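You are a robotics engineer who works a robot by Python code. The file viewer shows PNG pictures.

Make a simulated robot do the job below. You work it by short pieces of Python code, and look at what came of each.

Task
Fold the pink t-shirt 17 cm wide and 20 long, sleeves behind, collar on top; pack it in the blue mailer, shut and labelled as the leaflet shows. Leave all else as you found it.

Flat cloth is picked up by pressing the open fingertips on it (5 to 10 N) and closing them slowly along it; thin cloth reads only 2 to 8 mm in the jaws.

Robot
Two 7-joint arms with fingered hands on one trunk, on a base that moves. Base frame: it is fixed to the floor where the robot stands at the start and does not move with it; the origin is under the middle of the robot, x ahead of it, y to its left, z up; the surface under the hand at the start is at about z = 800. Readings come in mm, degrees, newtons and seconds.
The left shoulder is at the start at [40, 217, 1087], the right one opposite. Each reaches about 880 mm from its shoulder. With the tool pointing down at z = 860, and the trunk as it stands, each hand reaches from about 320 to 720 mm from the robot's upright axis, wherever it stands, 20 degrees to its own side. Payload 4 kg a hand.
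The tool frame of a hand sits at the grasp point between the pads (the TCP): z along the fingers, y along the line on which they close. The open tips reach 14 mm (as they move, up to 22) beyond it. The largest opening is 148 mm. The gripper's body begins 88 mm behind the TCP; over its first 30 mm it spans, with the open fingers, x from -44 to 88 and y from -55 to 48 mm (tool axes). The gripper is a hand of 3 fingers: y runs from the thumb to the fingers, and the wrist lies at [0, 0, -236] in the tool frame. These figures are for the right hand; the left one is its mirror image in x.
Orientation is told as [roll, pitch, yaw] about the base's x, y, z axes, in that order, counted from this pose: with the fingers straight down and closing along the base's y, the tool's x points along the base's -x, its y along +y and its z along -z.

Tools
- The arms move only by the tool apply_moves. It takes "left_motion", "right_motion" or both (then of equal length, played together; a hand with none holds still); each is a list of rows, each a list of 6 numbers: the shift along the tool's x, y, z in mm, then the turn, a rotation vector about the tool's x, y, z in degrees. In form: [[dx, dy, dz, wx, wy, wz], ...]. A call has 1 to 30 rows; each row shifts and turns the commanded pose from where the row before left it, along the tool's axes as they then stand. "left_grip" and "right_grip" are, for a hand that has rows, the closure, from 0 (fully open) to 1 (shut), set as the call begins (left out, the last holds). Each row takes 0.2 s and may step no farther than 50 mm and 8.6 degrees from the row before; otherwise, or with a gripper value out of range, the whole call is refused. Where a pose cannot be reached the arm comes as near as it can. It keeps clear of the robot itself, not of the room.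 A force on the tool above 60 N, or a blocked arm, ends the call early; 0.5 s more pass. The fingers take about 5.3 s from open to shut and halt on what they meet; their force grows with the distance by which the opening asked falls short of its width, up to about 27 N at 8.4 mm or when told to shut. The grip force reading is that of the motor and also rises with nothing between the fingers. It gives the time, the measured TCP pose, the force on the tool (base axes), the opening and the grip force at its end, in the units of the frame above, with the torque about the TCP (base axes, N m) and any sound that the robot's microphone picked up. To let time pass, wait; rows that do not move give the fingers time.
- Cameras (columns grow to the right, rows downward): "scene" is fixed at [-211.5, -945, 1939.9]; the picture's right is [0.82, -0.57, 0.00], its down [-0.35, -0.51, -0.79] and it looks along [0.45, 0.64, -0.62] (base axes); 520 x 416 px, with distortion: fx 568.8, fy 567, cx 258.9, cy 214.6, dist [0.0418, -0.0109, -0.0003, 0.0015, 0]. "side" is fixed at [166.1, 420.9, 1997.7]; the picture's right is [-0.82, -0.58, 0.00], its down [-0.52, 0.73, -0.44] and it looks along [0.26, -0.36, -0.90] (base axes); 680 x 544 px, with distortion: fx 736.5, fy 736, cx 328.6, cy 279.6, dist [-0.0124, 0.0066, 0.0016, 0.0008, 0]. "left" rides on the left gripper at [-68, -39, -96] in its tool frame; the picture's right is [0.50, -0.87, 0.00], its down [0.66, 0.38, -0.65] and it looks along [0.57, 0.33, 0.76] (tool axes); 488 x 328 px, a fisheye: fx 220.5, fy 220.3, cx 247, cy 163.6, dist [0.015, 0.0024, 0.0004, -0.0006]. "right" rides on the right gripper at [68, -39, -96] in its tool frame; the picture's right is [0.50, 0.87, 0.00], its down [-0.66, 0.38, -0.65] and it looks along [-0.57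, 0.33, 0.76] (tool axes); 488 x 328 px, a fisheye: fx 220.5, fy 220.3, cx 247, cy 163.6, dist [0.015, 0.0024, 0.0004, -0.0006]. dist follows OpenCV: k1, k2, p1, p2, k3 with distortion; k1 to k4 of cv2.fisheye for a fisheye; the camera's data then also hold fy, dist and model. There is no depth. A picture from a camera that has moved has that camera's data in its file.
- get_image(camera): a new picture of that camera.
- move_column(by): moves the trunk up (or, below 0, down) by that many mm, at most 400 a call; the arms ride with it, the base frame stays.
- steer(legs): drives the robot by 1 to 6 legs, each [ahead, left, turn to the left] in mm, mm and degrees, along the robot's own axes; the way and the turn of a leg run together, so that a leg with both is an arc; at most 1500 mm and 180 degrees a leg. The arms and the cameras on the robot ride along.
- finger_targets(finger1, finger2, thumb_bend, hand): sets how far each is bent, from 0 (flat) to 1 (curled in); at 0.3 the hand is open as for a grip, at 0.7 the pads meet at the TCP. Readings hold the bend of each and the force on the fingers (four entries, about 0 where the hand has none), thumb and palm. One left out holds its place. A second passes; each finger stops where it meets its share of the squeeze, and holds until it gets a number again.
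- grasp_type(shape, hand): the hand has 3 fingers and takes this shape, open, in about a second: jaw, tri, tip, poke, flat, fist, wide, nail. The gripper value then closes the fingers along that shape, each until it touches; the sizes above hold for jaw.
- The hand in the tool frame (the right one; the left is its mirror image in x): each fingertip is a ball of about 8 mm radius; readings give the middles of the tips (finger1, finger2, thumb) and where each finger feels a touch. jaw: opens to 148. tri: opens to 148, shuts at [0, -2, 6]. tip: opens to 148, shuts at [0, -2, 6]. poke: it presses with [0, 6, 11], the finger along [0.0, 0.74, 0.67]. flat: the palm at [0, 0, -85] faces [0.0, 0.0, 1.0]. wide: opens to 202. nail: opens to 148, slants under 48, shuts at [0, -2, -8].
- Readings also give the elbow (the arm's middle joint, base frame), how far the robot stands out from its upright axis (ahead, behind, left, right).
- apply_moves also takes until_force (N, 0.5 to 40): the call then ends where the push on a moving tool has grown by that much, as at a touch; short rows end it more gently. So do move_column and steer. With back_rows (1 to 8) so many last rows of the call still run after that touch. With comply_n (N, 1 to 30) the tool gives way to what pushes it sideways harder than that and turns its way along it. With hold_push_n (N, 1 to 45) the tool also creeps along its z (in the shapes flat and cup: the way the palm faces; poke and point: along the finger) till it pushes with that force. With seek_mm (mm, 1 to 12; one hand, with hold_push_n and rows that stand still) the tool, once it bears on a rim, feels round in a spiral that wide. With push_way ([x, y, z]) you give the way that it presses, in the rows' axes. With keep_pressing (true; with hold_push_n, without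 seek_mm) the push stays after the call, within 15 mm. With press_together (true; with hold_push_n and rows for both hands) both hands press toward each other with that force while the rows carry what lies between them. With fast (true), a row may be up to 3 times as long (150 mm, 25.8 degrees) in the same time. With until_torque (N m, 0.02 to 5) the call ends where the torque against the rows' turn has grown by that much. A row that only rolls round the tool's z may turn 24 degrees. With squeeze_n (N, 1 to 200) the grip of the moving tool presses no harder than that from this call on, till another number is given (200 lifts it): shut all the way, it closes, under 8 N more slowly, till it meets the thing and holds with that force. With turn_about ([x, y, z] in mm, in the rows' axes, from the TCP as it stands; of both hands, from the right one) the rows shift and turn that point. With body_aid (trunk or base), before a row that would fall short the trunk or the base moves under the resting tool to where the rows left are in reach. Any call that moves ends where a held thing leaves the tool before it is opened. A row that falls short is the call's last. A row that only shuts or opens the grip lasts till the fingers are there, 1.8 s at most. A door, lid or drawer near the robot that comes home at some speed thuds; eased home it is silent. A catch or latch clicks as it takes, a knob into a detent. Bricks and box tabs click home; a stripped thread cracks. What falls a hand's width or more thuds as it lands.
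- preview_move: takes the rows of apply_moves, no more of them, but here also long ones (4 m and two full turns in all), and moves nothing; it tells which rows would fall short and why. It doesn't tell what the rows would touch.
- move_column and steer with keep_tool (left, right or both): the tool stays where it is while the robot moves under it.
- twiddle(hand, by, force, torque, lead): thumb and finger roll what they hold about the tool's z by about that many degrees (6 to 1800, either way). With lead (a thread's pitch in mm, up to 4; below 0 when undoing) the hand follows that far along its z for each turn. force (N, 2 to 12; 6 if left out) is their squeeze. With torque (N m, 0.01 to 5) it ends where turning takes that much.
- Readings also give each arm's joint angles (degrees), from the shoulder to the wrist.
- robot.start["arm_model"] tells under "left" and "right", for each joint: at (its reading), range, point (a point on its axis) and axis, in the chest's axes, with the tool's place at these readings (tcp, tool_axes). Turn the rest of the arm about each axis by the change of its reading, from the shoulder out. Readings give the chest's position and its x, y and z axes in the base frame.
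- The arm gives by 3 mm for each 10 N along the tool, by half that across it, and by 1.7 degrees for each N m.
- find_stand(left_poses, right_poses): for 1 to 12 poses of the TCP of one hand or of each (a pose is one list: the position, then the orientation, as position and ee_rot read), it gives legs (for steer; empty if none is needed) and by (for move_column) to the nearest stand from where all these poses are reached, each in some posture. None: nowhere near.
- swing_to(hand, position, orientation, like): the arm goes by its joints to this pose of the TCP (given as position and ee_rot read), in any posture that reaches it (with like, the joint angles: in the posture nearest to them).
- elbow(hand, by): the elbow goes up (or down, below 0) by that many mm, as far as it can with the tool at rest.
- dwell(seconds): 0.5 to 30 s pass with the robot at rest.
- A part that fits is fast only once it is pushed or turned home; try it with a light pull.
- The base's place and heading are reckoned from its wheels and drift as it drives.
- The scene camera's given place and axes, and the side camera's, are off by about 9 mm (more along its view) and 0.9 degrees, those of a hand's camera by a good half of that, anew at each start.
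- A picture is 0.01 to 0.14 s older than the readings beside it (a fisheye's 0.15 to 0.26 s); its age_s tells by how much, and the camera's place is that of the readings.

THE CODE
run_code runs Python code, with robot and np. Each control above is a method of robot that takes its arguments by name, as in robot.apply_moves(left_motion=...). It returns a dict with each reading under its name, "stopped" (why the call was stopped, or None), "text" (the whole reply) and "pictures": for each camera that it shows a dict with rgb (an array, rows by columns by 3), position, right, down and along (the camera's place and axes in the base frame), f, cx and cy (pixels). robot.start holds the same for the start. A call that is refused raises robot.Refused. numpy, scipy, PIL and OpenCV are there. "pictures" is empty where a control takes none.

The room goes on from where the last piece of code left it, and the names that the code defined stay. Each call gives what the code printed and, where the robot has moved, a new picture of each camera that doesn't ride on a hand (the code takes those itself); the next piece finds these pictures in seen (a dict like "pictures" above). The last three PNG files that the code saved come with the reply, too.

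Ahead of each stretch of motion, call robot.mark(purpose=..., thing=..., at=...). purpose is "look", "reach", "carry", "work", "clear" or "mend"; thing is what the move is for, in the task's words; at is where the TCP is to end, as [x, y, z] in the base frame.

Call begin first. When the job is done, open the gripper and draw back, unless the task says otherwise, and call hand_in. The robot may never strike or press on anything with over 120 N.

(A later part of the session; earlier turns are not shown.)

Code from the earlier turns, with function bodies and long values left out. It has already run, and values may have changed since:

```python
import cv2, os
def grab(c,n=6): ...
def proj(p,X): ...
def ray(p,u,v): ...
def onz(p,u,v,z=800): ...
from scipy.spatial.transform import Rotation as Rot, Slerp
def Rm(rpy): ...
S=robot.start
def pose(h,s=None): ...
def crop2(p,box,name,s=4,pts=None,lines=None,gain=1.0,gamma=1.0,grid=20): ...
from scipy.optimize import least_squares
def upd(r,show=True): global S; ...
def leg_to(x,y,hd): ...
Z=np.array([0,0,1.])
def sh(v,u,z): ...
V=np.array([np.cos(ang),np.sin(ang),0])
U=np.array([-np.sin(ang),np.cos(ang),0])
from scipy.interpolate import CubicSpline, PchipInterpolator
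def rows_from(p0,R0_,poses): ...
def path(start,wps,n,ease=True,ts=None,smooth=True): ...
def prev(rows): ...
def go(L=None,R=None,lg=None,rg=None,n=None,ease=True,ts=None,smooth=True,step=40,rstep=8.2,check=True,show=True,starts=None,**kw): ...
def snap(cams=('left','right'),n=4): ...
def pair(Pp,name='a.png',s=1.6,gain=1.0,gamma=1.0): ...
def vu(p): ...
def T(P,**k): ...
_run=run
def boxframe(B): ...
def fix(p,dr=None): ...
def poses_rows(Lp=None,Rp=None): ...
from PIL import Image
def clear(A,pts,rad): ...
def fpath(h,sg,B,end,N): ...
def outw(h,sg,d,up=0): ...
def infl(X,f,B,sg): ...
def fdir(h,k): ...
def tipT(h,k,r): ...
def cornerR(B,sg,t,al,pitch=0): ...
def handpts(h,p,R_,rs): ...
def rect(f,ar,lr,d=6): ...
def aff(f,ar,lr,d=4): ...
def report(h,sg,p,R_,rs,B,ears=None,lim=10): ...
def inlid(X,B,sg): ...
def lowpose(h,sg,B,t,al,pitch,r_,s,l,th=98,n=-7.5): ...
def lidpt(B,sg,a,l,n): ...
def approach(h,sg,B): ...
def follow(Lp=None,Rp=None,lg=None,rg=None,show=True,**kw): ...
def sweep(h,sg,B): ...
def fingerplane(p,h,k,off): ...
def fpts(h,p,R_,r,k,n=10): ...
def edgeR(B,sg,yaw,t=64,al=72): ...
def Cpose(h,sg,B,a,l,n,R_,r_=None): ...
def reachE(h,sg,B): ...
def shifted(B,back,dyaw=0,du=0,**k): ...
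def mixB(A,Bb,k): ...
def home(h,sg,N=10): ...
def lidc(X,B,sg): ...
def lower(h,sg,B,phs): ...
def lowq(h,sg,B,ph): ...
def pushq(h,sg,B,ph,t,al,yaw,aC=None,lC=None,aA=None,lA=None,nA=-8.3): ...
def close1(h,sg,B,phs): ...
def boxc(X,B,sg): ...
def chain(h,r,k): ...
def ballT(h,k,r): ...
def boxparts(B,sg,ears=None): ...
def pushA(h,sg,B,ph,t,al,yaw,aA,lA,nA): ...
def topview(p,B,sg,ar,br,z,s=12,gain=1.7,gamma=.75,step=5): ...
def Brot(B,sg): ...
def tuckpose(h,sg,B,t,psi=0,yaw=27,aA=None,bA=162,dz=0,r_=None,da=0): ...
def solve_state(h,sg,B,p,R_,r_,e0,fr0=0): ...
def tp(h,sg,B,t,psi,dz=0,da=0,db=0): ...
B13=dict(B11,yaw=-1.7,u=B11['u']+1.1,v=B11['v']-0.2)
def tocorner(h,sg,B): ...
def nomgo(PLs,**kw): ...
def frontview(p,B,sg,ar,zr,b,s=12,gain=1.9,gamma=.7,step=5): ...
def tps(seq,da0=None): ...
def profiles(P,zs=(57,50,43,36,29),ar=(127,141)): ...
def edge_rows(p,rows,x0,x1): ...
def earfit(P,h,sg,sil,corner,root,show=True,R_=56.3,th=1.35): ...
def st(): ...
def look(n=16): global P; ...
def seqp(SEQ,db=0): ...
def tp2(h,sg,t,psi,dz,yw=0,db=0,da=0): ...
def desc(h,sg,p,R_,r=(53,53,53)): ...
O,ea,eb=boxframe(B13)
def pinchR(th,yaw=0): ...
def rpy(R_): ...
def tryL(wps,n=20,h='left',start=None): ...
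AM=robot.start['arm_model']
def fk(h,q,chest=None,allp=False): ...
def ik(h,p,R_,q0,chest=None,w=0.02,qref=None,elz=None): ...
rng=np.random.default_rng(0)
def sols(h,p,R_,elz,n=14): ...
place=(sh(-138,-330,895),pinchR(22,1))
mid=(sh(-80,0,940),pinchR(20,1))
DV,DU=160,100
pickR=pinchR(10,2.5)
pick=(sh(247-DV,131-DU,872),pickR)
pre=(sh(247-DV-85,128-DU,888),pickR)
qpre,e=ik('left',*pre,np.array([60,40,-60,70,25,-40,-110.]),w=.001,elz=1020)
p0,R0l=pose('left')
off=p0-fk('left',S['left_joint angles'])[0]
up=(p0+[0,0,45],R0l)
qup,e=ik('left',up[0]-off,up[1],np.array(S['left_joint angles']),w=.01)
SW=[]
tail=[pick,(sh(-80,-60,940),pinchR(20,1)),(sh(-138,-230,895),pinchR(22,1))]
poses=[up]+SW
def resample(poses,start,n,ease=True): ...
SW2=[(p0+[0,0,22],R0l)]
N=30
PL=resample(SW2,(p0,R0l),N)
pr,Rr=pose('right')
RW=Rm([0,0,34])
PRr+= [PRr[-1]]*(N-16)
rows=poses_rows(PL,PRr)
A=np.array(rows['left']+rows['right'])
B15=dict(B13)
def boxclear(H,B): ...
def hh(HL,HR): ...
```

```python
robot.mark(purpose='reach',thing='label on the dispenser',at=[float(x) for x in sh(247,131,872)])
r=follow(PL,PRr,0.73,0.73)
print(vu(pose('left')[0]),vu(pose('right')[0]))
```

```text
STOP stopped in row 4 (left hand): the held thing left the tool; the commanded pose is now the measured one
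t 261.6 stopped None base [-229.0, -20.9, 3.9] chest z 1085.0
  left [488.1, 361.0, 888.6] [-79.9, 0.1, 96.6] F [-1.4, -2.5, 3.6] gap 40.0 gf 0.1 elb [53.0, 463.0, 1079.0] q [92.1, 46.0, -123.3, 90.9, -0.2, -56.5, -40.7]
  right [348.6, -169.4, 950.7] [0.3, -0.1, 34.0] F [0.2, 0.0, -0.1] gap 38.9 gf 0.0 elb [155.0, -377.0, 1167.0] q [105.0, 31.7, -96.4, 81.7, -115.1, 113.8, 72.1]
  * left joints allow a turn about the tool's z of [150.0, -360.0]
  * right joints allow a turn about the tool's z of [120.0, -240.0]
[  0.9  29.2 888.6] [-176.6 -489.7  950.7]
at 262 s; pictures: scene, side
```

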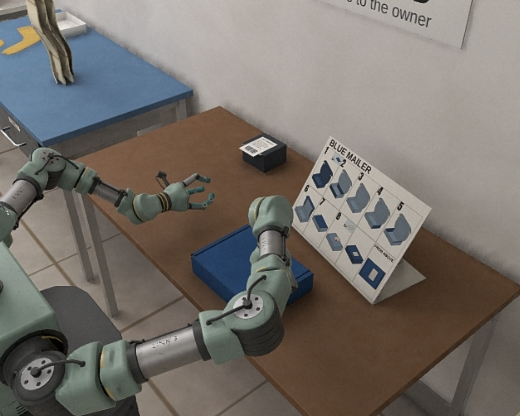

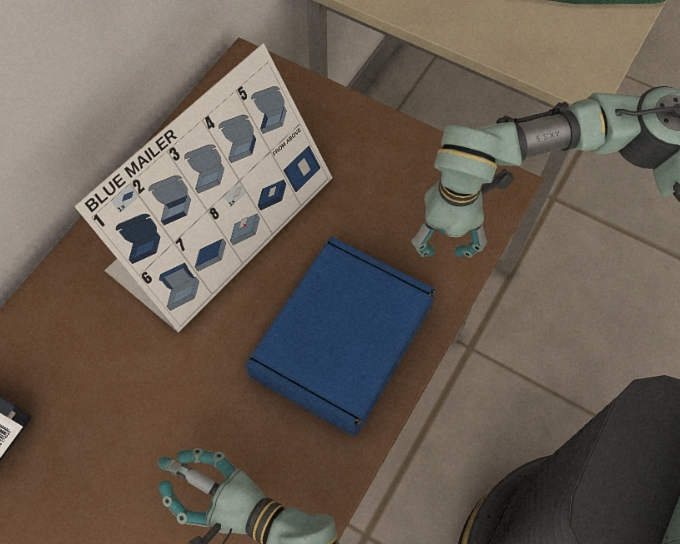

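```python
PA=snap(['left','right'],10)
PS1=grab('side',12);PS1['cam']='side';PS1=fix(PS1)
tgt=sh(-742+DV,-300+DU,0)
leg=leg_to(tgt[0],tgt[1],3.9);print(leg)
r=upd(robot.steer(legs=[leg]))
print(vu(pose('left')[0]),vu(pose('right')[0]))
PB=snap(['left','right'],12)
pair(PB,'hands.png',gain=1.2)
pair(PA,'handsA.png',gain=1.2)
```

```text
[159.50381258273018, 100.49031971260085, 0.0]
t 264.1 stopped None base [-80.1, 92.4, 3.9] chest z 1085.0
  left [637.0, 473.7, 888.3] [-79.9, 0.1, 96.7] F [-0.9, -2.4, 3.8] gap 40.0 gf 0.1 elb [202.0, 575.0, 1079.0] q [92.1, 46.0, -123.3, 90.8, -0.2, -56.5, -40.6]
  right [498.6, -57.4, 950.6] [0.1, 0.1, 34.1] F [0.3, 0.2, -0.2] gap 38.9 gf 0.1 elb [305.0, -264.0, 1168.0] q [105.1, 31.5, -96.7, 81.4, -115.1, 114.0, 71.9]
[157.6 130.8 888.3] [ -18.9 -388.9  950.6]
at 264 s; pictures: scene, side, hands.png, handsA.png
```

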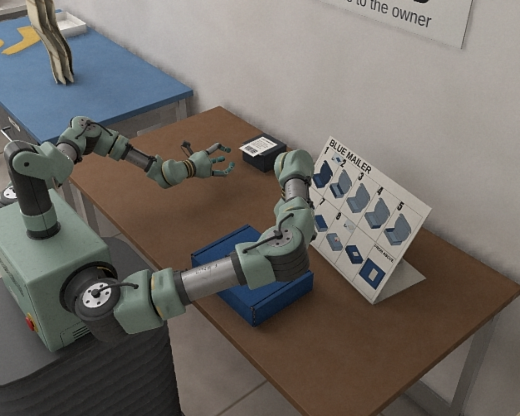

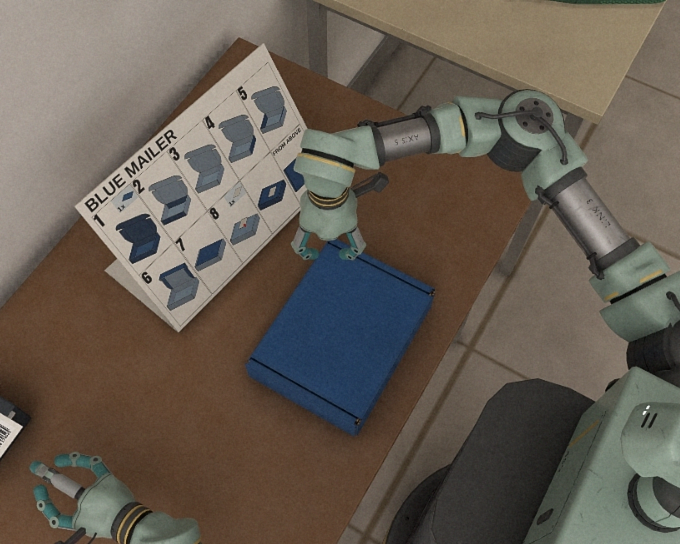

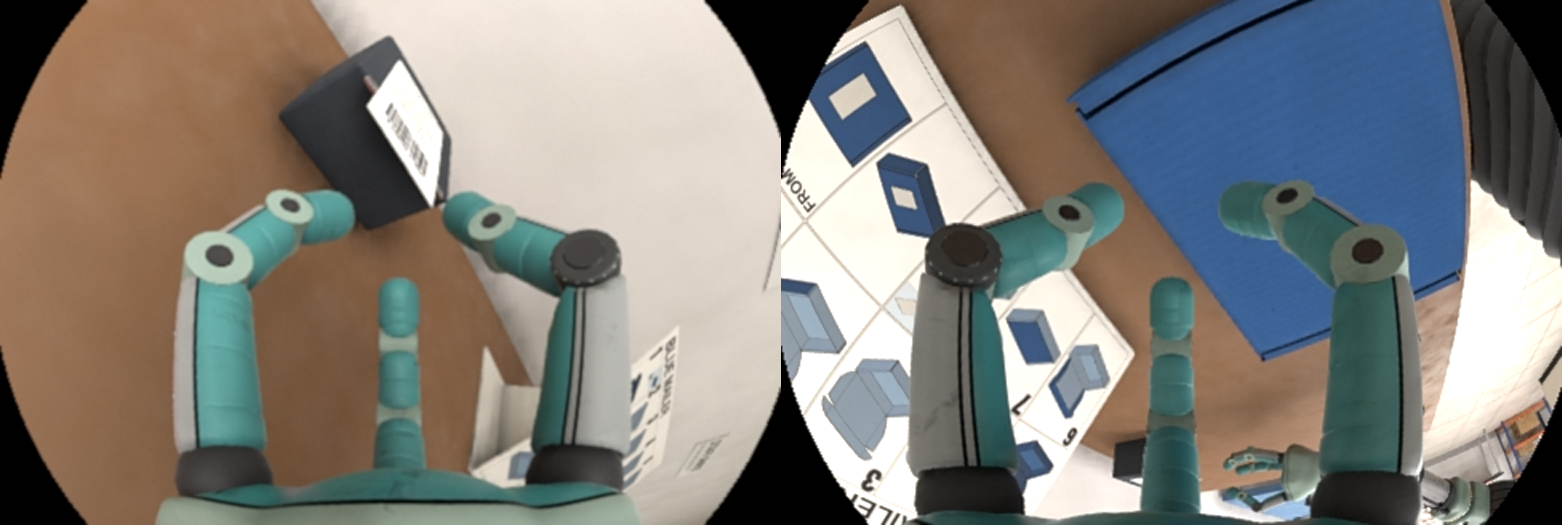

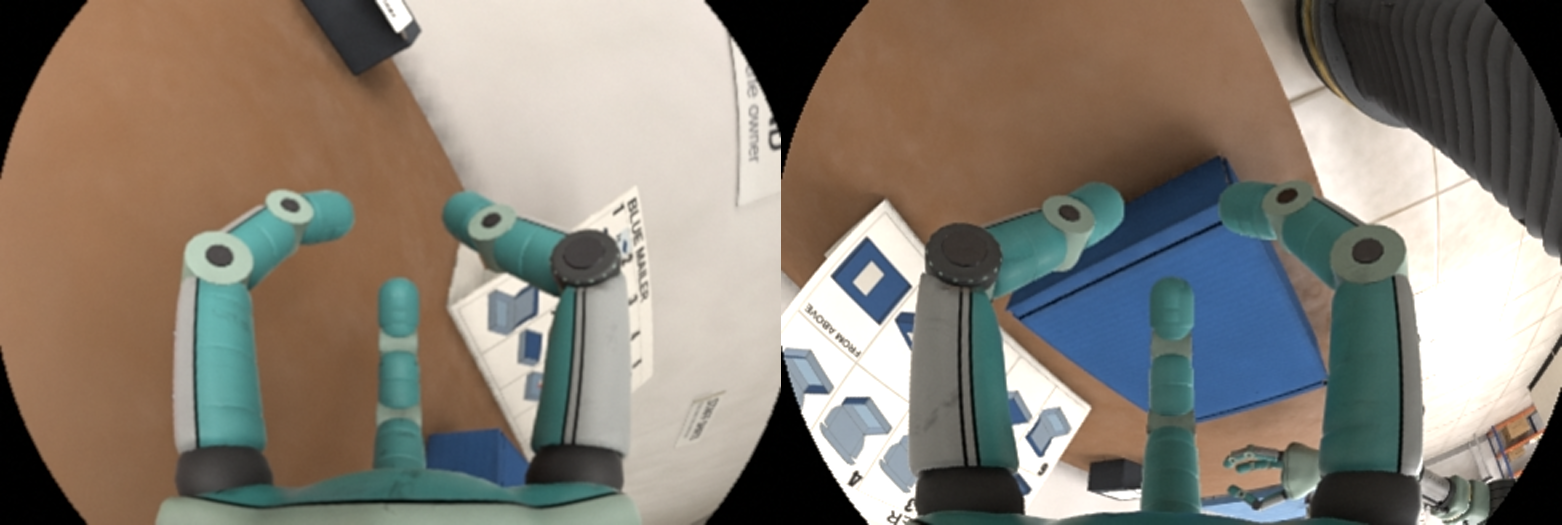

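```python
crop2(PB['left'],(165,12,295,150),'a.png',9,gain=1.15,gamma=.7,grid=10)
crop2(PB['right'],(10,15,100,115),'b.png',10,gain=1.0,gamma=1,grid=10)
PS2=grab('side',12);PS2['cam']='side';PS2=fix(PS2)
PC2=grab('scene',12);PC2['cam']='scene';PC2=fix(PC2)
tp_=lambda h:[pose(h)[0]+pose(h)[1]@np.array(t) for t in S[h+'_fingertips']]
crop2(PS2,(0,385,130,544),'c.png',7,pts=tp_('left'),gain=1.4,gamma=.8,grid=10)
crop2(PC2,(195,120,295,190),'d.png',9,pts=tp_('left'),gain=1.2,gamma=.8,grid=10)
c=np.array(Image.open('c.png'));d=np.array(Image.open('d.png'));d=np.vstack([d,np.zeros((c.shape[0]-d.shape[0],d.shape[1],3),np.uint8)])
Image.fromarray(np.hstack([c,d])).save('c.png');import os;os.remove('d.png')
```

```text
at 264 s; pictures: a.png, b.png, c.png
```

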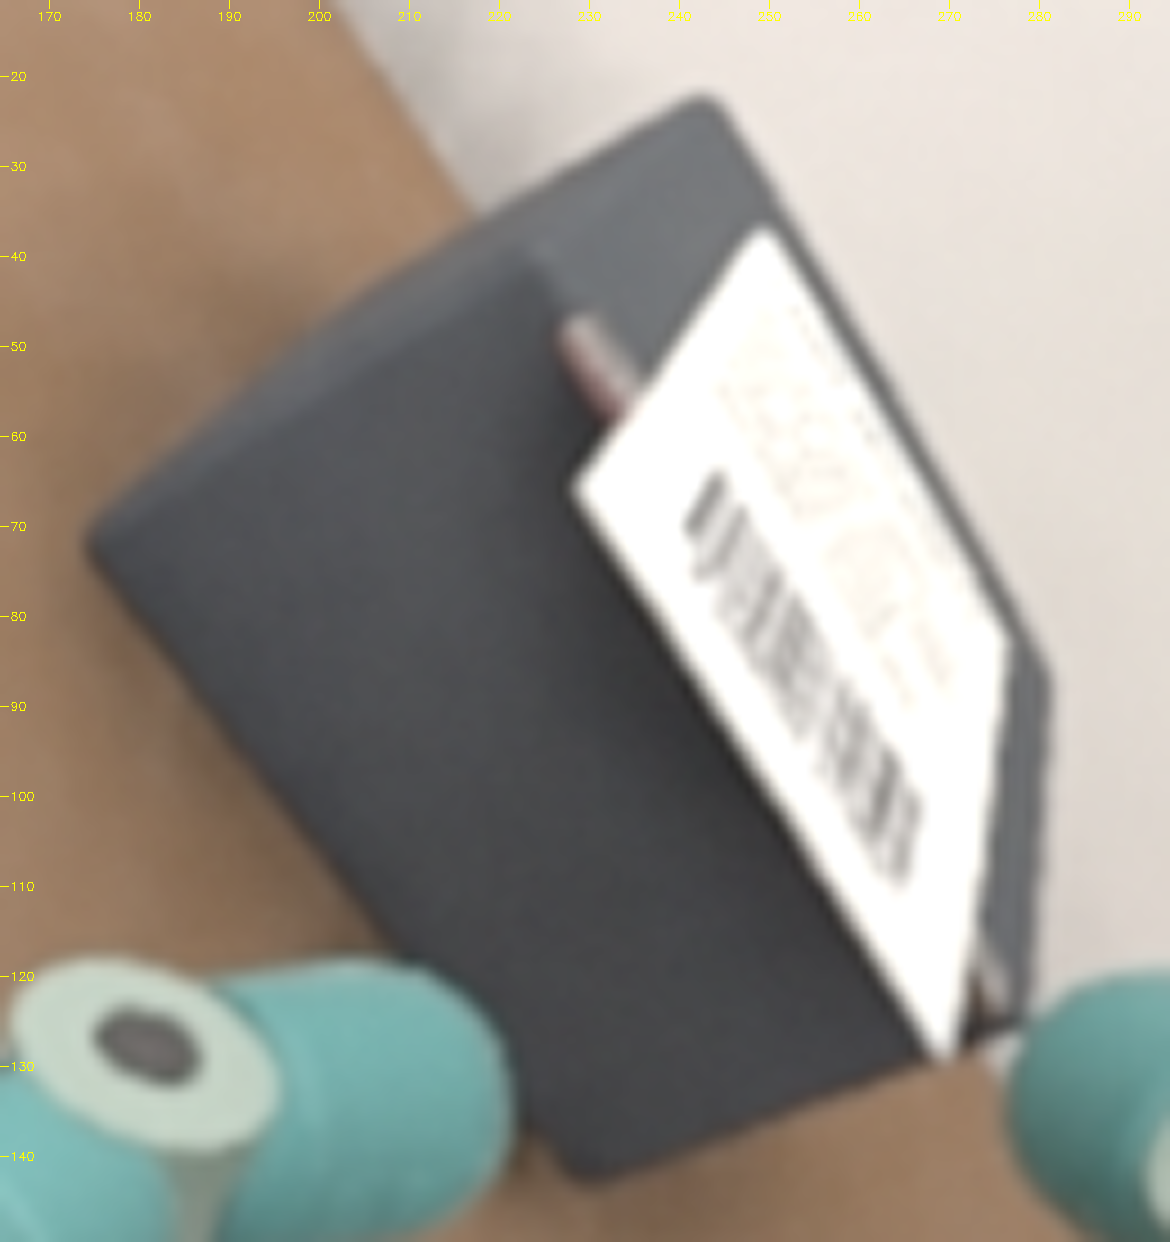

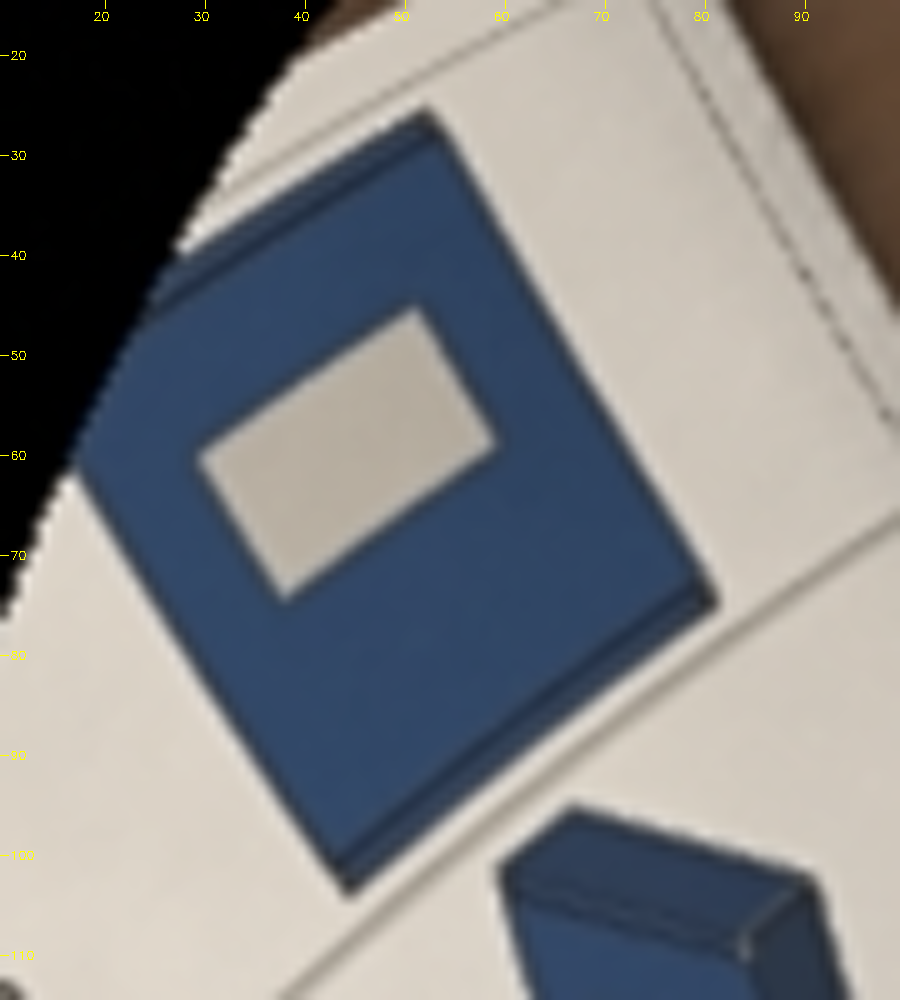

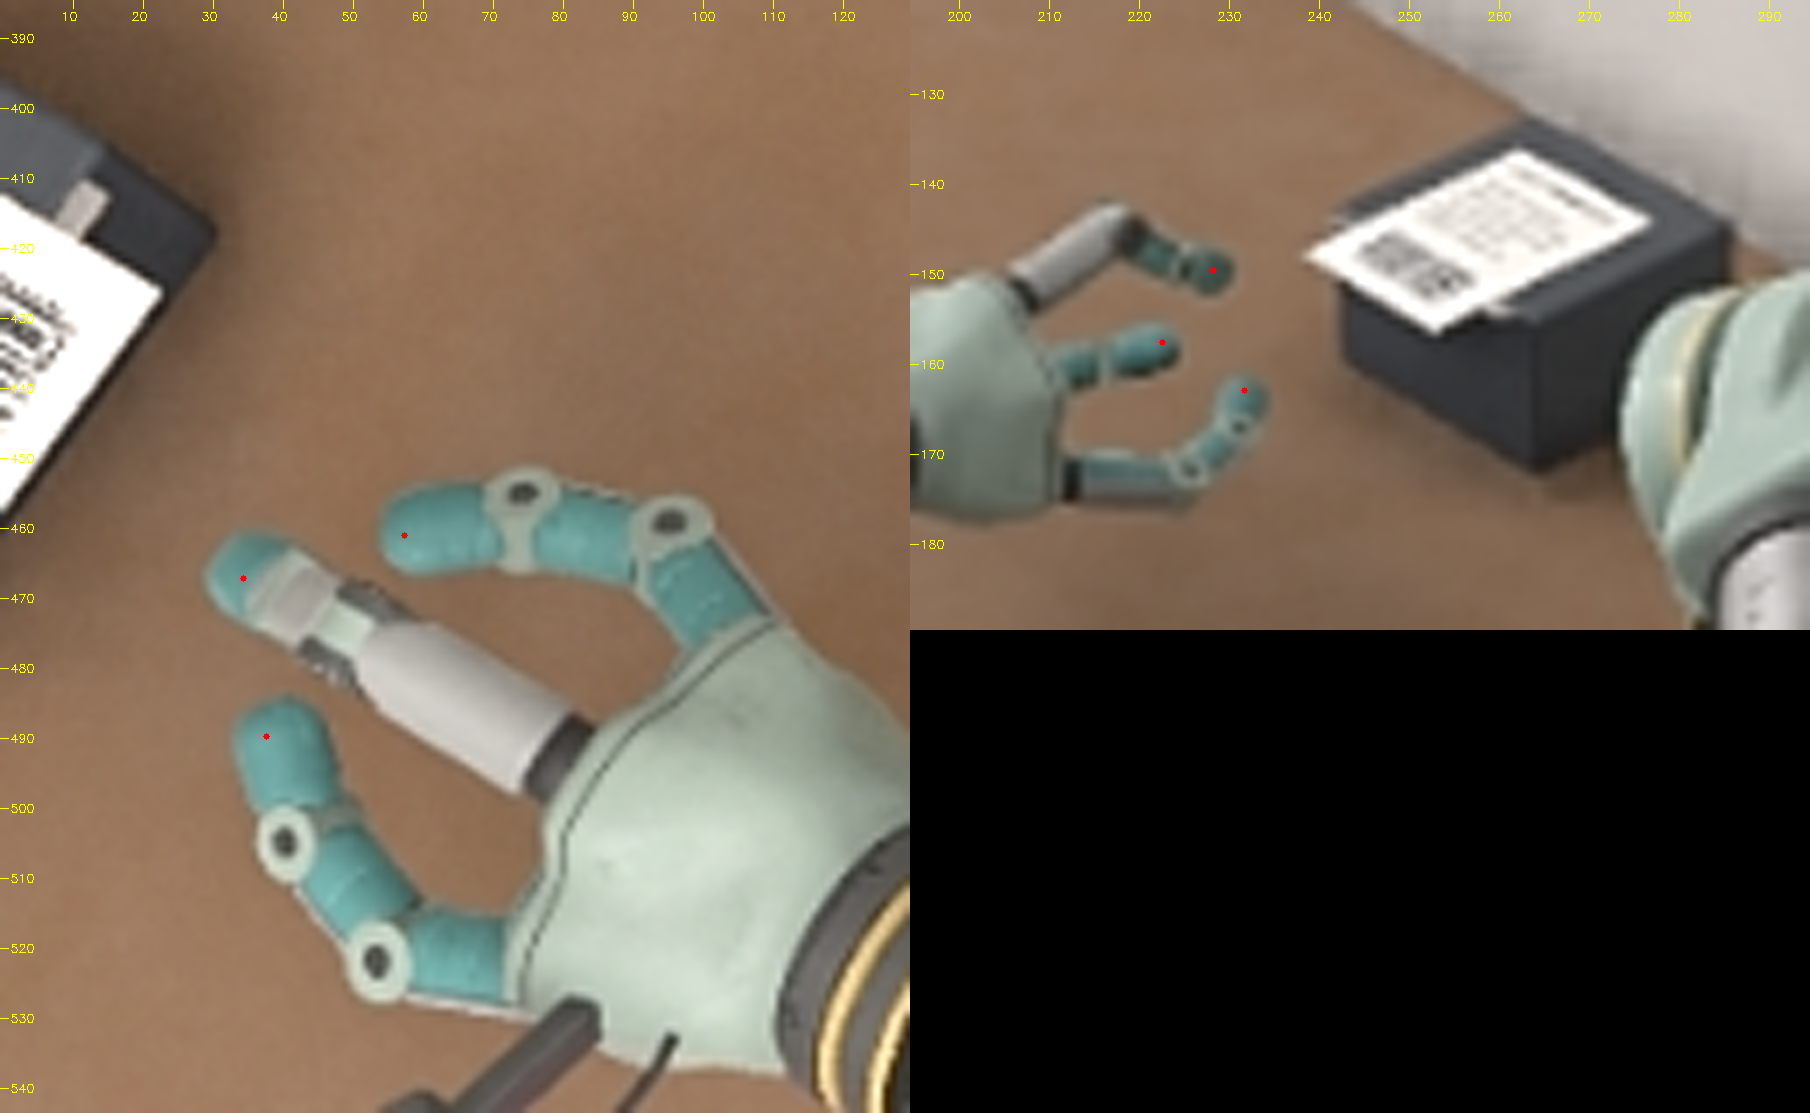

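```python
PP={'l':PB['left'],'c':PC2,'s':PS2}
print('NL',T(PP,l=(228,66),c=(238,148)))
print('NR',T(PP,l=(269.3,130.3),c=(252.8,156.6),s=(23,426.4)))
print('FL',T(PP,l=(249.3,36),c=(262,135.9)))
print('FR',T(PP,l=(277,82.5),c=(277,144)))
print('roller R',T(PP,l=(275.5,123),c=(261,154),s=(13.5,411.5)),'L',T(PP,l=(228,48),c=(241.5,143.7)))
print('foot',vu(onz(PB['left'],173.5,72,800.3)),vu(onz(PB['left'],229.5,143.5,800.3)),vu(onz(PS2,31,418,800.3)),vu(onz(PC2,264,172.3,800.3)))
for z in(870,872,874,876): 
    q=np.array([vu(onz(PB['left'],*uv,z))[:2] for uv in[(228,66),(269.3,130.3),(277,82.5),(249.3,36)]]);print(z,q.round(1).tolist(),np.linalg.norm(q-np.roll(q,-1,0),axis=1).round(1))
# leaflet, from the right camera: rectify by rays
def nrm(p,uv):
    D=ray(p,*uv);c=ray(p,45,62);x=np.cross(c,Z);x/=np.linalg.norm(x);y=np.cross(c,x);return [D@x/(D@c),D@y/(D@c)]
p=PB['right']
src=np.float32([nrm(p,uv) for uv in[(29.2,60.2),(51.2,44.9),(59.3,58.9),(38,74.9)]])
Hm=cv2.getPerspectiveTransform(src,np.float32([[1,0],[1,1],[0,1],[0,0]]))
print(cv2.perspectiveTransform(np.float32([[nrm(p,uv) for uv in[(52.3,25),(81.8,74.8),(44.5,104.5),(17,61.5),(27,40)]]]),Hm)[0].round(3))
```

```text
NL (array([239.1, 170.4, 873.6]), [0.9, 0.9])
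NR (array([244.1,  93.7, 872.7]), [1.6, 0.7, 0.9])
FL (array([353.8, 176. , 875.2]), [0.2, 0.2])
FR (array([359.3,  99.2, 875.1]), [0.5, 0.5])
roller R (array([272.6,  84. , 873.9]), [1.2, 1.2, 1.7]) L (array([264.2, 182.5, 874.3]), [0.4, 0.4])
foot [276.8 190.9 800.3] [283.2  74.6 800.3] [277.8  74.2 800.3] [279.   75.7 800.3]
870 [[249.9, 169.1], [253.9, 89.5], [382.1, 91.8], [374.4, 174.4]] [ 79.7 128.2  83.  124.6]
872 [[245.1, 169.9], [249.0, 92.4], [373.8, 94.6], [366.3, 175.0]] [ 77.6 124.8  80.7 121.3]
874 [[240.2, 170.6], [244.0, 95.2], [365.5, 97.3], [358.2, 175.6]] [ 75.5 121.5  78.6 118.1]
876 [[235.3, 171.4], [239.0, 98.0], [357.2, 100.1], [350.1, 176.2]] [ 73.5 118.2  76.4 114.9]
[[ 2.056  1.418]
 [-1.614  1.443]
 [-1.525 -0.388]
 [ 1.372 -0.398]
 [ 2.082  0.288]]
at 264 s; pictures: none, as the robot has not moved
```

```python
LD=np.cos(np.radians(3))*V+np.sin(np.radians(3))*U
E0=sh(241.8,132.5,873.6);pickR=pinchR(9,3)
G=E0+7*LD+Z*-0.8
robot.mark(purpose='reach',thing='label, its free end',at=[float(x) for x in G])
r=go(L=[(G-42*LD+Z*0.5,pickR),(G,pickR)],n=8)
print(vu(pose('left')[0]));st()
PB2=snap(['left'],10)
crop2(PB2['left'],(130,0,380,230),'a.png',5,gain=1.1,gamma=.8,grid=20)
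PC3=grab('scene',10);PC3['cam']='scene';PC3=fix(PC3)
crop2(PC3,(215,120,295,180),'c.png',12,pts=tp_('left'),gain=1.2,gamma=.8,grid=10)
```

```text
t 266.2 stopped None base [-80.1, 92.4, 3.9] chest z 1085.0
  left [728.0, 482.9, 872.7] [-80.7, 0.1, 97.2] F [-1.0, -2.3, 3.7] gap 40.0 gf 0.1 elb [253.0, 510.0, 1047.0] q [85.8, 33.0, -120.5, 60.0, -9.5, -38.3, -36.8]
  right [498.7, -57.4, 950.4] [0.1, 0.2, 34.1] F [0.5, 0.0, -0.1] gap 38.9 gf 0.1 elb [305.0, -264.0, 1168.0] q [105.1, 31.5, -96.7, 81.6, -115.1, 114.0, 72.0]
  * left joints allow a turn about the tool's z of [160.0, -360.0]
[249.  133.4 872.7]
left [0.59, 0.59, 0.59] [[-24.2, 14.4, 5.9], [24.2, 13.7, 6.0], [0.1, -26.4, 6.1]] [0.0, 0.0, 0.1, 0.0, 0.1, 0.0] 40.0 0.1 [728.0, 482.9, 872.7] [-80.7, 0.1, 97.2] [-1.0, -2.3, 3.7]
right [0.59, 0.59, 0.6] [[24.3, 13.5, 5.8], [-24.3, 13.9, 5.8], [-0.2, -26.8, 6.1]] [0.0, 0.0, 0.0, 0.0, 0.0, 0.0] 38.9 0.1 [498.7, -57.4, 950.4] [0.1, 0.2, 34.1] [0.5, 0.0, -0.1]
at 266 s; pictures: scene, side, a.png, c.png
```

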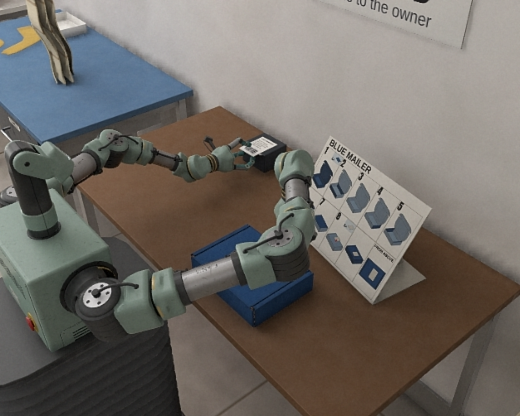

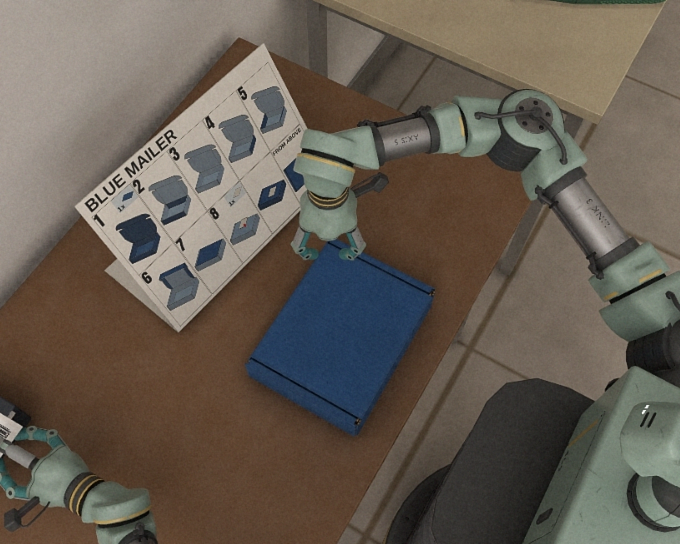

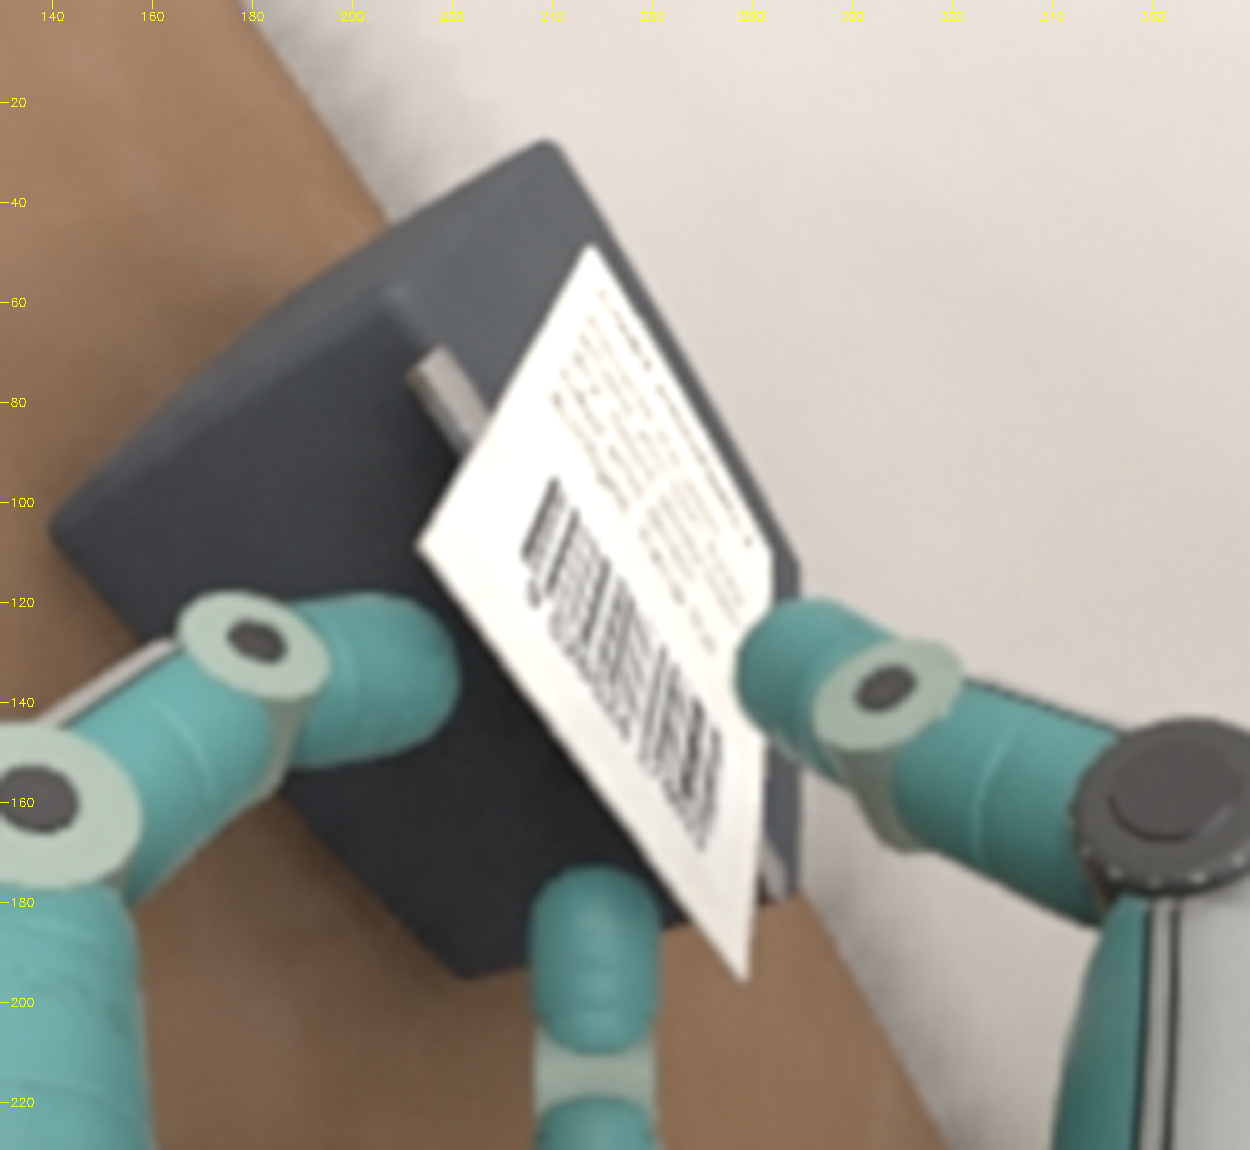

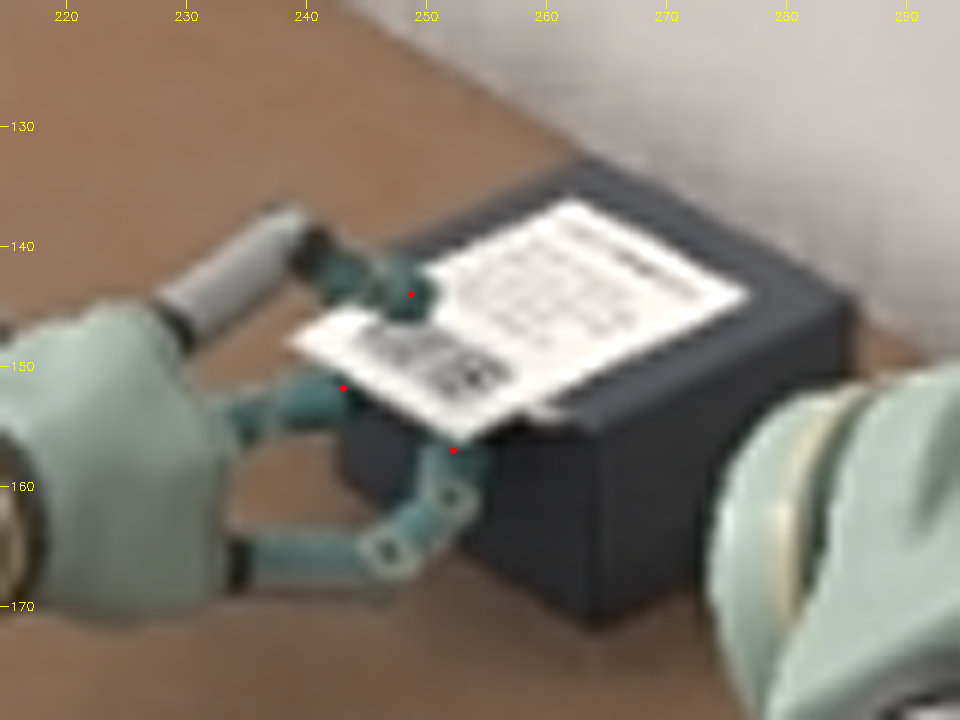

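```python
PP={'l':PB['left'],'m':PB2['left'],'c':PC2,'s':PS2}
p,R_=pose('left')
for nm,k in(('NL',dict(l=(228,66),m=(212.6,108.8),c=(238,148))),('NR',dict(l=(269.3,130.3),m=(278.8,196.3),c=(252.8,156.6),s=(23,426.4))),('FL',dict(l=(249.3,36),m=(247.6,47.8),c=(262,135.9))),('FR',dict(l=(277,82.5),m=(283.8,109.5),c=(277,144)))):
    X,e=T(PP,**k);print(nm,X,e,'tool',(R_.T@(sh(*X)-p)).round(1))
    k2={a:b for a,b in k.items() if a in'lm'};X,e=T(PP,**k2);print('   hand only',X,e,(R_.T@(sh(*X)-p)).round(1))
print('bar L',T(PP,l=(226.3,48.5),m=(210.5,74)),T(PP,l=(230,46.5),m=(217.5,68.5)))
```

```text
NL [240.8 171.3 874.2] [0.8, 3.1, 2.5] tool [-38.3  -0.5  -6.4]
   hand only [258.9 167.6 866.5] [0.2, 0.2] [-33.6   4.2  12.5]
NR [245.8  94.4 873.1] [0.3, 4.7, 2.1, 2.7] tool [38.8  0.5 -5.3]
   hand only [257.8  87.1 869.6] [1.1, 1.1] [46.7  2.1  6.7]
FL [354.2 176.5 875.5] [0.8, 1.2, 0.4] tool [-37.4 -20.2 105.5]
   hand only [401.3 172.2 863.7] [0.3, 0.3] [-30.6 -16.1 153.6]
FR [360.7 100.4 875.1] [1.4, 2.2, 1.4] tool [ 38.9 -20.  108. ]
   hand only [387.3  90.1 869.1] [0.4, 0.4] [ 50.6 -18.3 134.6]
bar L (array([289.1, 181. , 862.9]), [0.2, 0.2]) (array([308. , 179.5, 860.9]), [0.2, 0.2])
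at 266 s; pictures: none, as the robot has not moved
```

```python
def pnp(pic,uvs,x0,W=76.5,Ln=115):
    loc=np.array([[0,W/2,0],[0,-W/2,0],[Ln,W/2,0],[Ln,-W/2,0]])
    def pts(x):
        Rr=Rot.from_euler('xyz',x[3:],degrees=True).as_matrix();q=loc@Rr.T+x[:3];return np.array([sh(*a) for a in q])
    s=least_squares(lambda x:(proj(pic,pts(x))-np.array(uvs)).ravel(),x0);return s.x,pts(s.x),s.fun
x,X,f=pnp(PB2['left'],[(212.6,108.8),(278.8,196.3),(247.6,47.8),(283.8,109.5)],[242,132,874,0,0,3])
print(x.round(1),f.round(1),((X-p)@R_).round(1))
x,X,f=pnp(PB['left'],[(228,66),(269.3,130.3),(249.3,36),(277,82.5)],[242,132,874,0,0,3]);print(x.round(1),f.round(1))
tips=tp_('left');print(proj(PB2['left'],tips).round(1), PB2['left']['position'],PB2['left'].get('age_s'))
```

```text
[ 2.490e+02  1.328e+02  8.742e+02 -6.000e-01 -3.000e-01  2.800e+00] [ 0.1 -0.  -0.1  0.  -0.1 -0.   0.1 -0. ] [[-3.760e+01 -1.100e+00 -1.000e-01]
 [ 3.890e+01 -1.800e+00 -6.000e-01]
 [-3.700e+01 -2.030e+01  1.133e+02]
 [ 3.950e+01 -2.090e+01  1.128e+02]]
[ 2.445e+02  1.321e+02  8.731e+02 -3.000e-01 -8.000e-01  2.600e+00] [-0.1  0.   0.2  0.   0.2  0.1 -0.2 -0.1]
[[205.7 134.4]
 [248.7 184.6]
 [287.8 135.1]] [627.92792965 542.0993273  930.01018977] 0.231
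at 266 s; pictures: none, as the robot has not moved
```

```python
p,R_=pose('left');d=R_.T@LD
robot.mark(purpose='reach',thing='label, pinch its free end',at=[float(x) for x in p+4*LD])
rows={'left':[[*map(float,d*2),0,0,0]]*2+[[0]*6]*8}
r=_run(rows,1.0,None,squeeze_n=12)
st()
PB3=snap(['left'],8)
crop2(PB3['left'],(130,0,380,230),'a.png',5,gain=1.1,gamma=.8,grid=20)
PC3=grab('scene',8);PC3['cam']='scene';PC3=fix(PC3)
crop2(PC3,(215,120,295,180),'c.png',12,pts=tp_('left'),gain=1.2,gamma=.8,grid=10)
```

```text
t 268.5 stopped None base [-80.1, 92.4, 3.8] chest z 1085.0
  left [733.0, 482.5, 872.4] [-80.7, 0.1, 97.1] F [0.0, -3.4, 4.8] gap 1.1 gf 12.4 elb [255.0, 505.0, 1045.0] q [85.4, 32.1, -120.4, 58.0, -10.2, -37.0, -36.5]
  right [498.7, -57.5, 950.3] [0.1, 0.2, 34.1] F [0.3, 0.0, -0.4] gap 38.9 gf 0.2 elb [305.0, -264.0, 1168.0] q [105.1, 31.5, -96.7, 81.6, -115.1, 114.0, 72.0]
  * left_mean force [-1.41, -3.01, 4.41]
  * left_touch [None, None, [0.0, -4.0, 5.7]]
  * right_mean force [0.26, -0.11, -0.16]
  * left joints allow a turn about the tool's z of [160.0, -360.0]
left [0.71, 0.71, 0.69] [[-6.1, 2.5, 5.2], [5.2, 2.4, 5.7], [-0.4, -8.8, 5.1]] [0.0, 0.1, 0.1, 0.1, 10.5, 0.0] 1.1 12.4 [733.0, 482.5, 872.4] [-80.7, 0.1, 97.1] [0.0, -3.4, 4.8]
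right [0.59, 0.59, 0.6] [[24.3, 13.5, 5.8], [-24.3, 13.9, 5.8], [-0.2, -26.8, 6.1]] [0.0, 0.0, 0.0, 0.1, 0.1, 0.0] 38.9 0.2 [498.7, -57.5, 950.3] [0.1, 0.2, 34.1] [0.3, 0.0, -0.4]
at 269 s; pictures: scene, side, a.png, c.png
```

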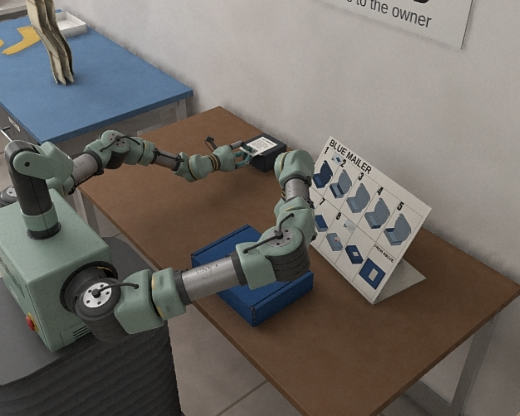

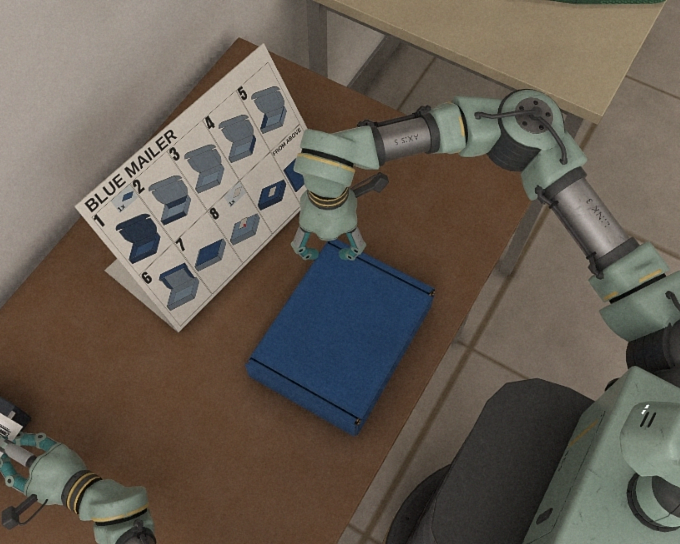

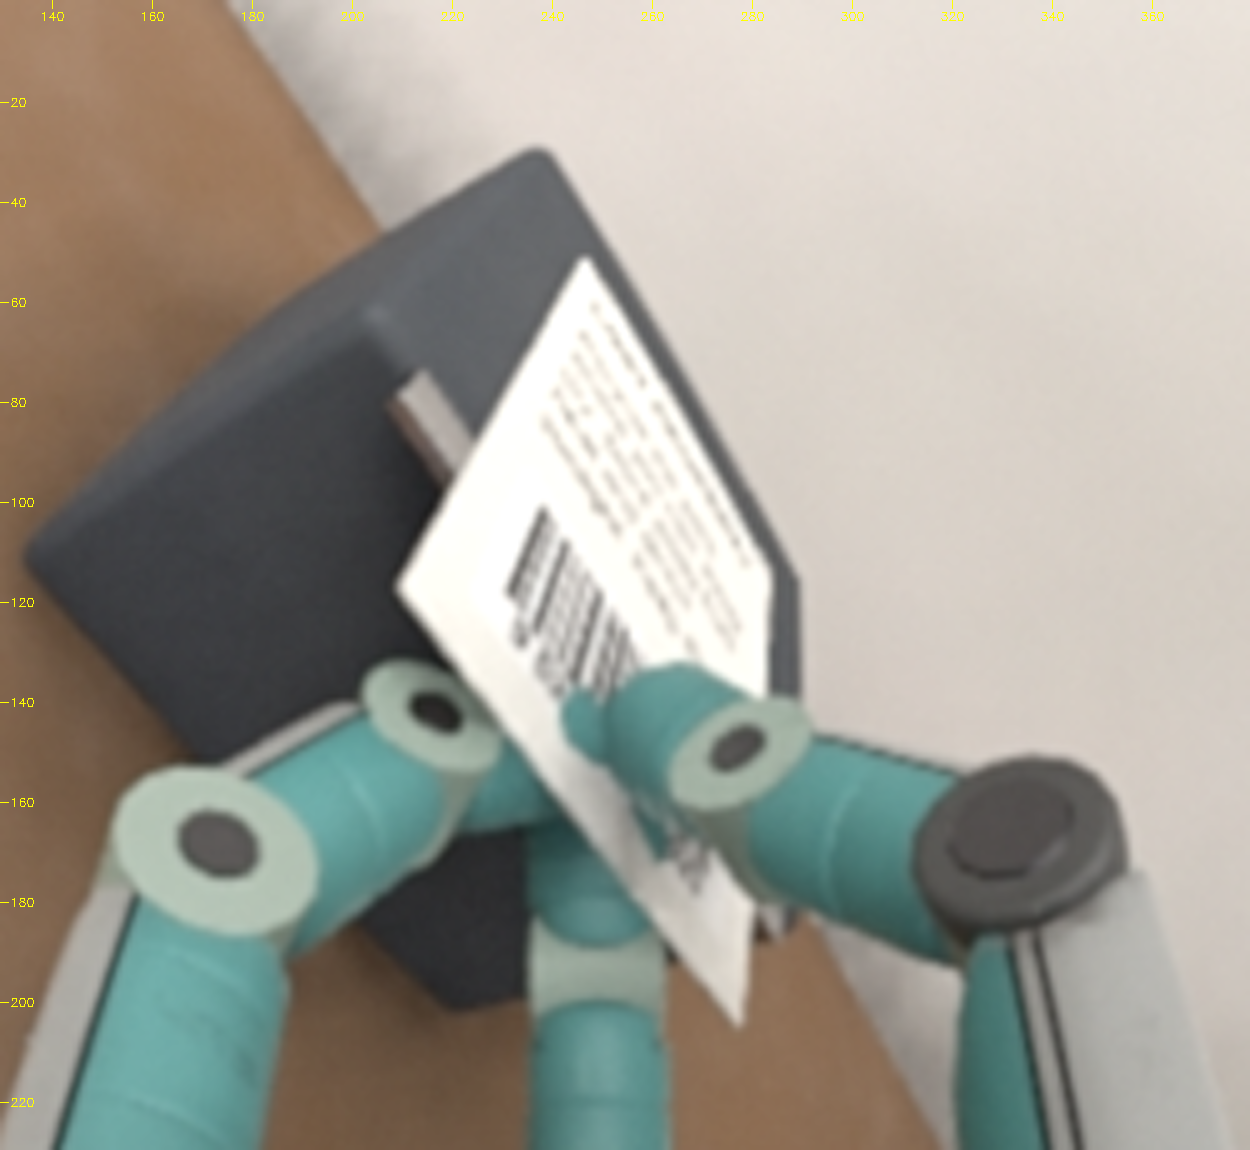

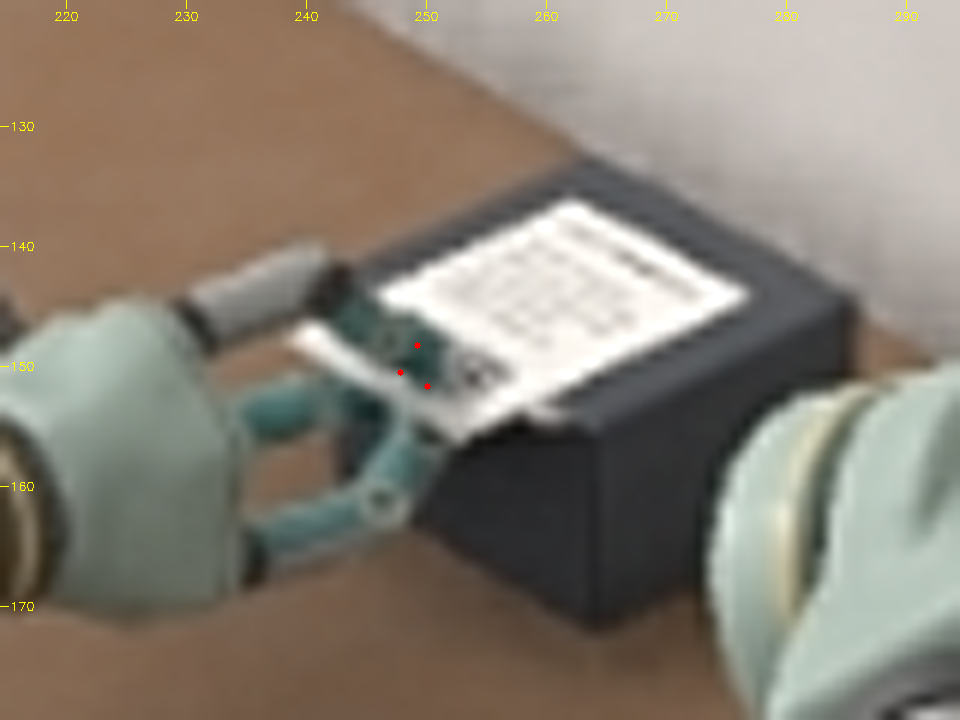

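```python
p,R_=pose('left');G=p.copy()
robot.mark(purpose='work',thing='label, peel it off the dispenser',at=[float(x) for x in G-45*LD+Z*55])
W=[(G-1*LD+Z*3,R_),(G-2*LD+Z*7,R_),(G-3.5*LD+Z*12,R_),(G-5*LD+Z*17,R_)]
r=_run(poses_rows(W),until_force=7)
st();print(r['text'][-500:])
PB3=snap(['left'],6)
crop2(PB3['left'],(110,0,380,230),'a.png',4,gain=1.1,gamma=.8,grid=20)
PC3=grab('scene',8);PC3['cam']='scene';PC3=fix(PC3)
crop2(PC3,(215,120,295,180),'c.png',12,gain=1.2,gamma=.8,grid=10)
```

```text
t 270.0 stopped None base [-80.1, 92.4, 3.9] chest z 1085.4
  left [726.8, 482.6, 889.7] [-80.7, 0.1, 97.2] F [-0.9, -2.8, 3.4] gap 1.1 gf 11.9 elb [252.0, 513.0, 1063.0] q [88.8, 33.4, -123.1, 62.4, -6.8, -38.9, -37.1]
  right [498.4, -57.3, 950.7] [0.1, 0.2, 34.1] F [0.2, -0.1, -0.1] gap 38.9 gf 0.1 elb [305.0, -264.0, 1168.0] q [105.1, 31.5, -96.7, 81.6, -115.1, 113.9, 72.0]
  * left_touch [None, None, [0.1, -3.2, 4.9]]
  * left joints allow a turn about the tool's z of [150.0, -360.0]
left [0.71, 0.71, 0.69] [[-6.1, 2.5, 5.2], [4.0, 2.7, 6.5], [-0.4, -8.8, 5.1]] [0.0, 0.0, 0.0, 0.0, 10.2, 0.0] 1.1 11.9 [726.8, 482.6, 889.7] [-80.7, 0.1, 97.2] [-0.9, -2.8, 3.4]
right [0.59, 0.59, 0.6] [[24.3, 13.5, 5.8], [-24.3, 13.9, 5.8], [-0.2, -26.8, 6.1]] [0.0, 0.0, 0.0, 0.1, 0.0, 0.1] 38.9 0.1 [498.4, -57.3, 950.7] [0.1, 0.2, 34.1] [0.2, -0.1, -0.1]
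ght_fingertips: [[24.3, 13.5, 5.8], [-24.3, 13.9, 5.8], [-0.2, -26.8, 6.1]]
right_joint angles: [105.1, 31.5, -96.7, 81.6, -115.1, 113.9, 72.0]
right_elbow: [305.0, -264.0, 1168.0]
left joints allow a turn about the tool's z of: [150.0, -360.0]
trunk travel left (down, up): [-256.0, 250.0]
robot x, y, heading: [-80.1, 92.4, 3.9]
stands out: [850.0, 280.0, 480.0, 450.0]
chest position: [-71.6, 92.7, 1085.4]
chest axes: [[0.9975, 0.0707, -0.0053], [-0.0707, 0.9975, -0.0004], [0.0052, 0.0007, 1.0]]
at 270 s; pictures: scene, side, a.png, c.png
```

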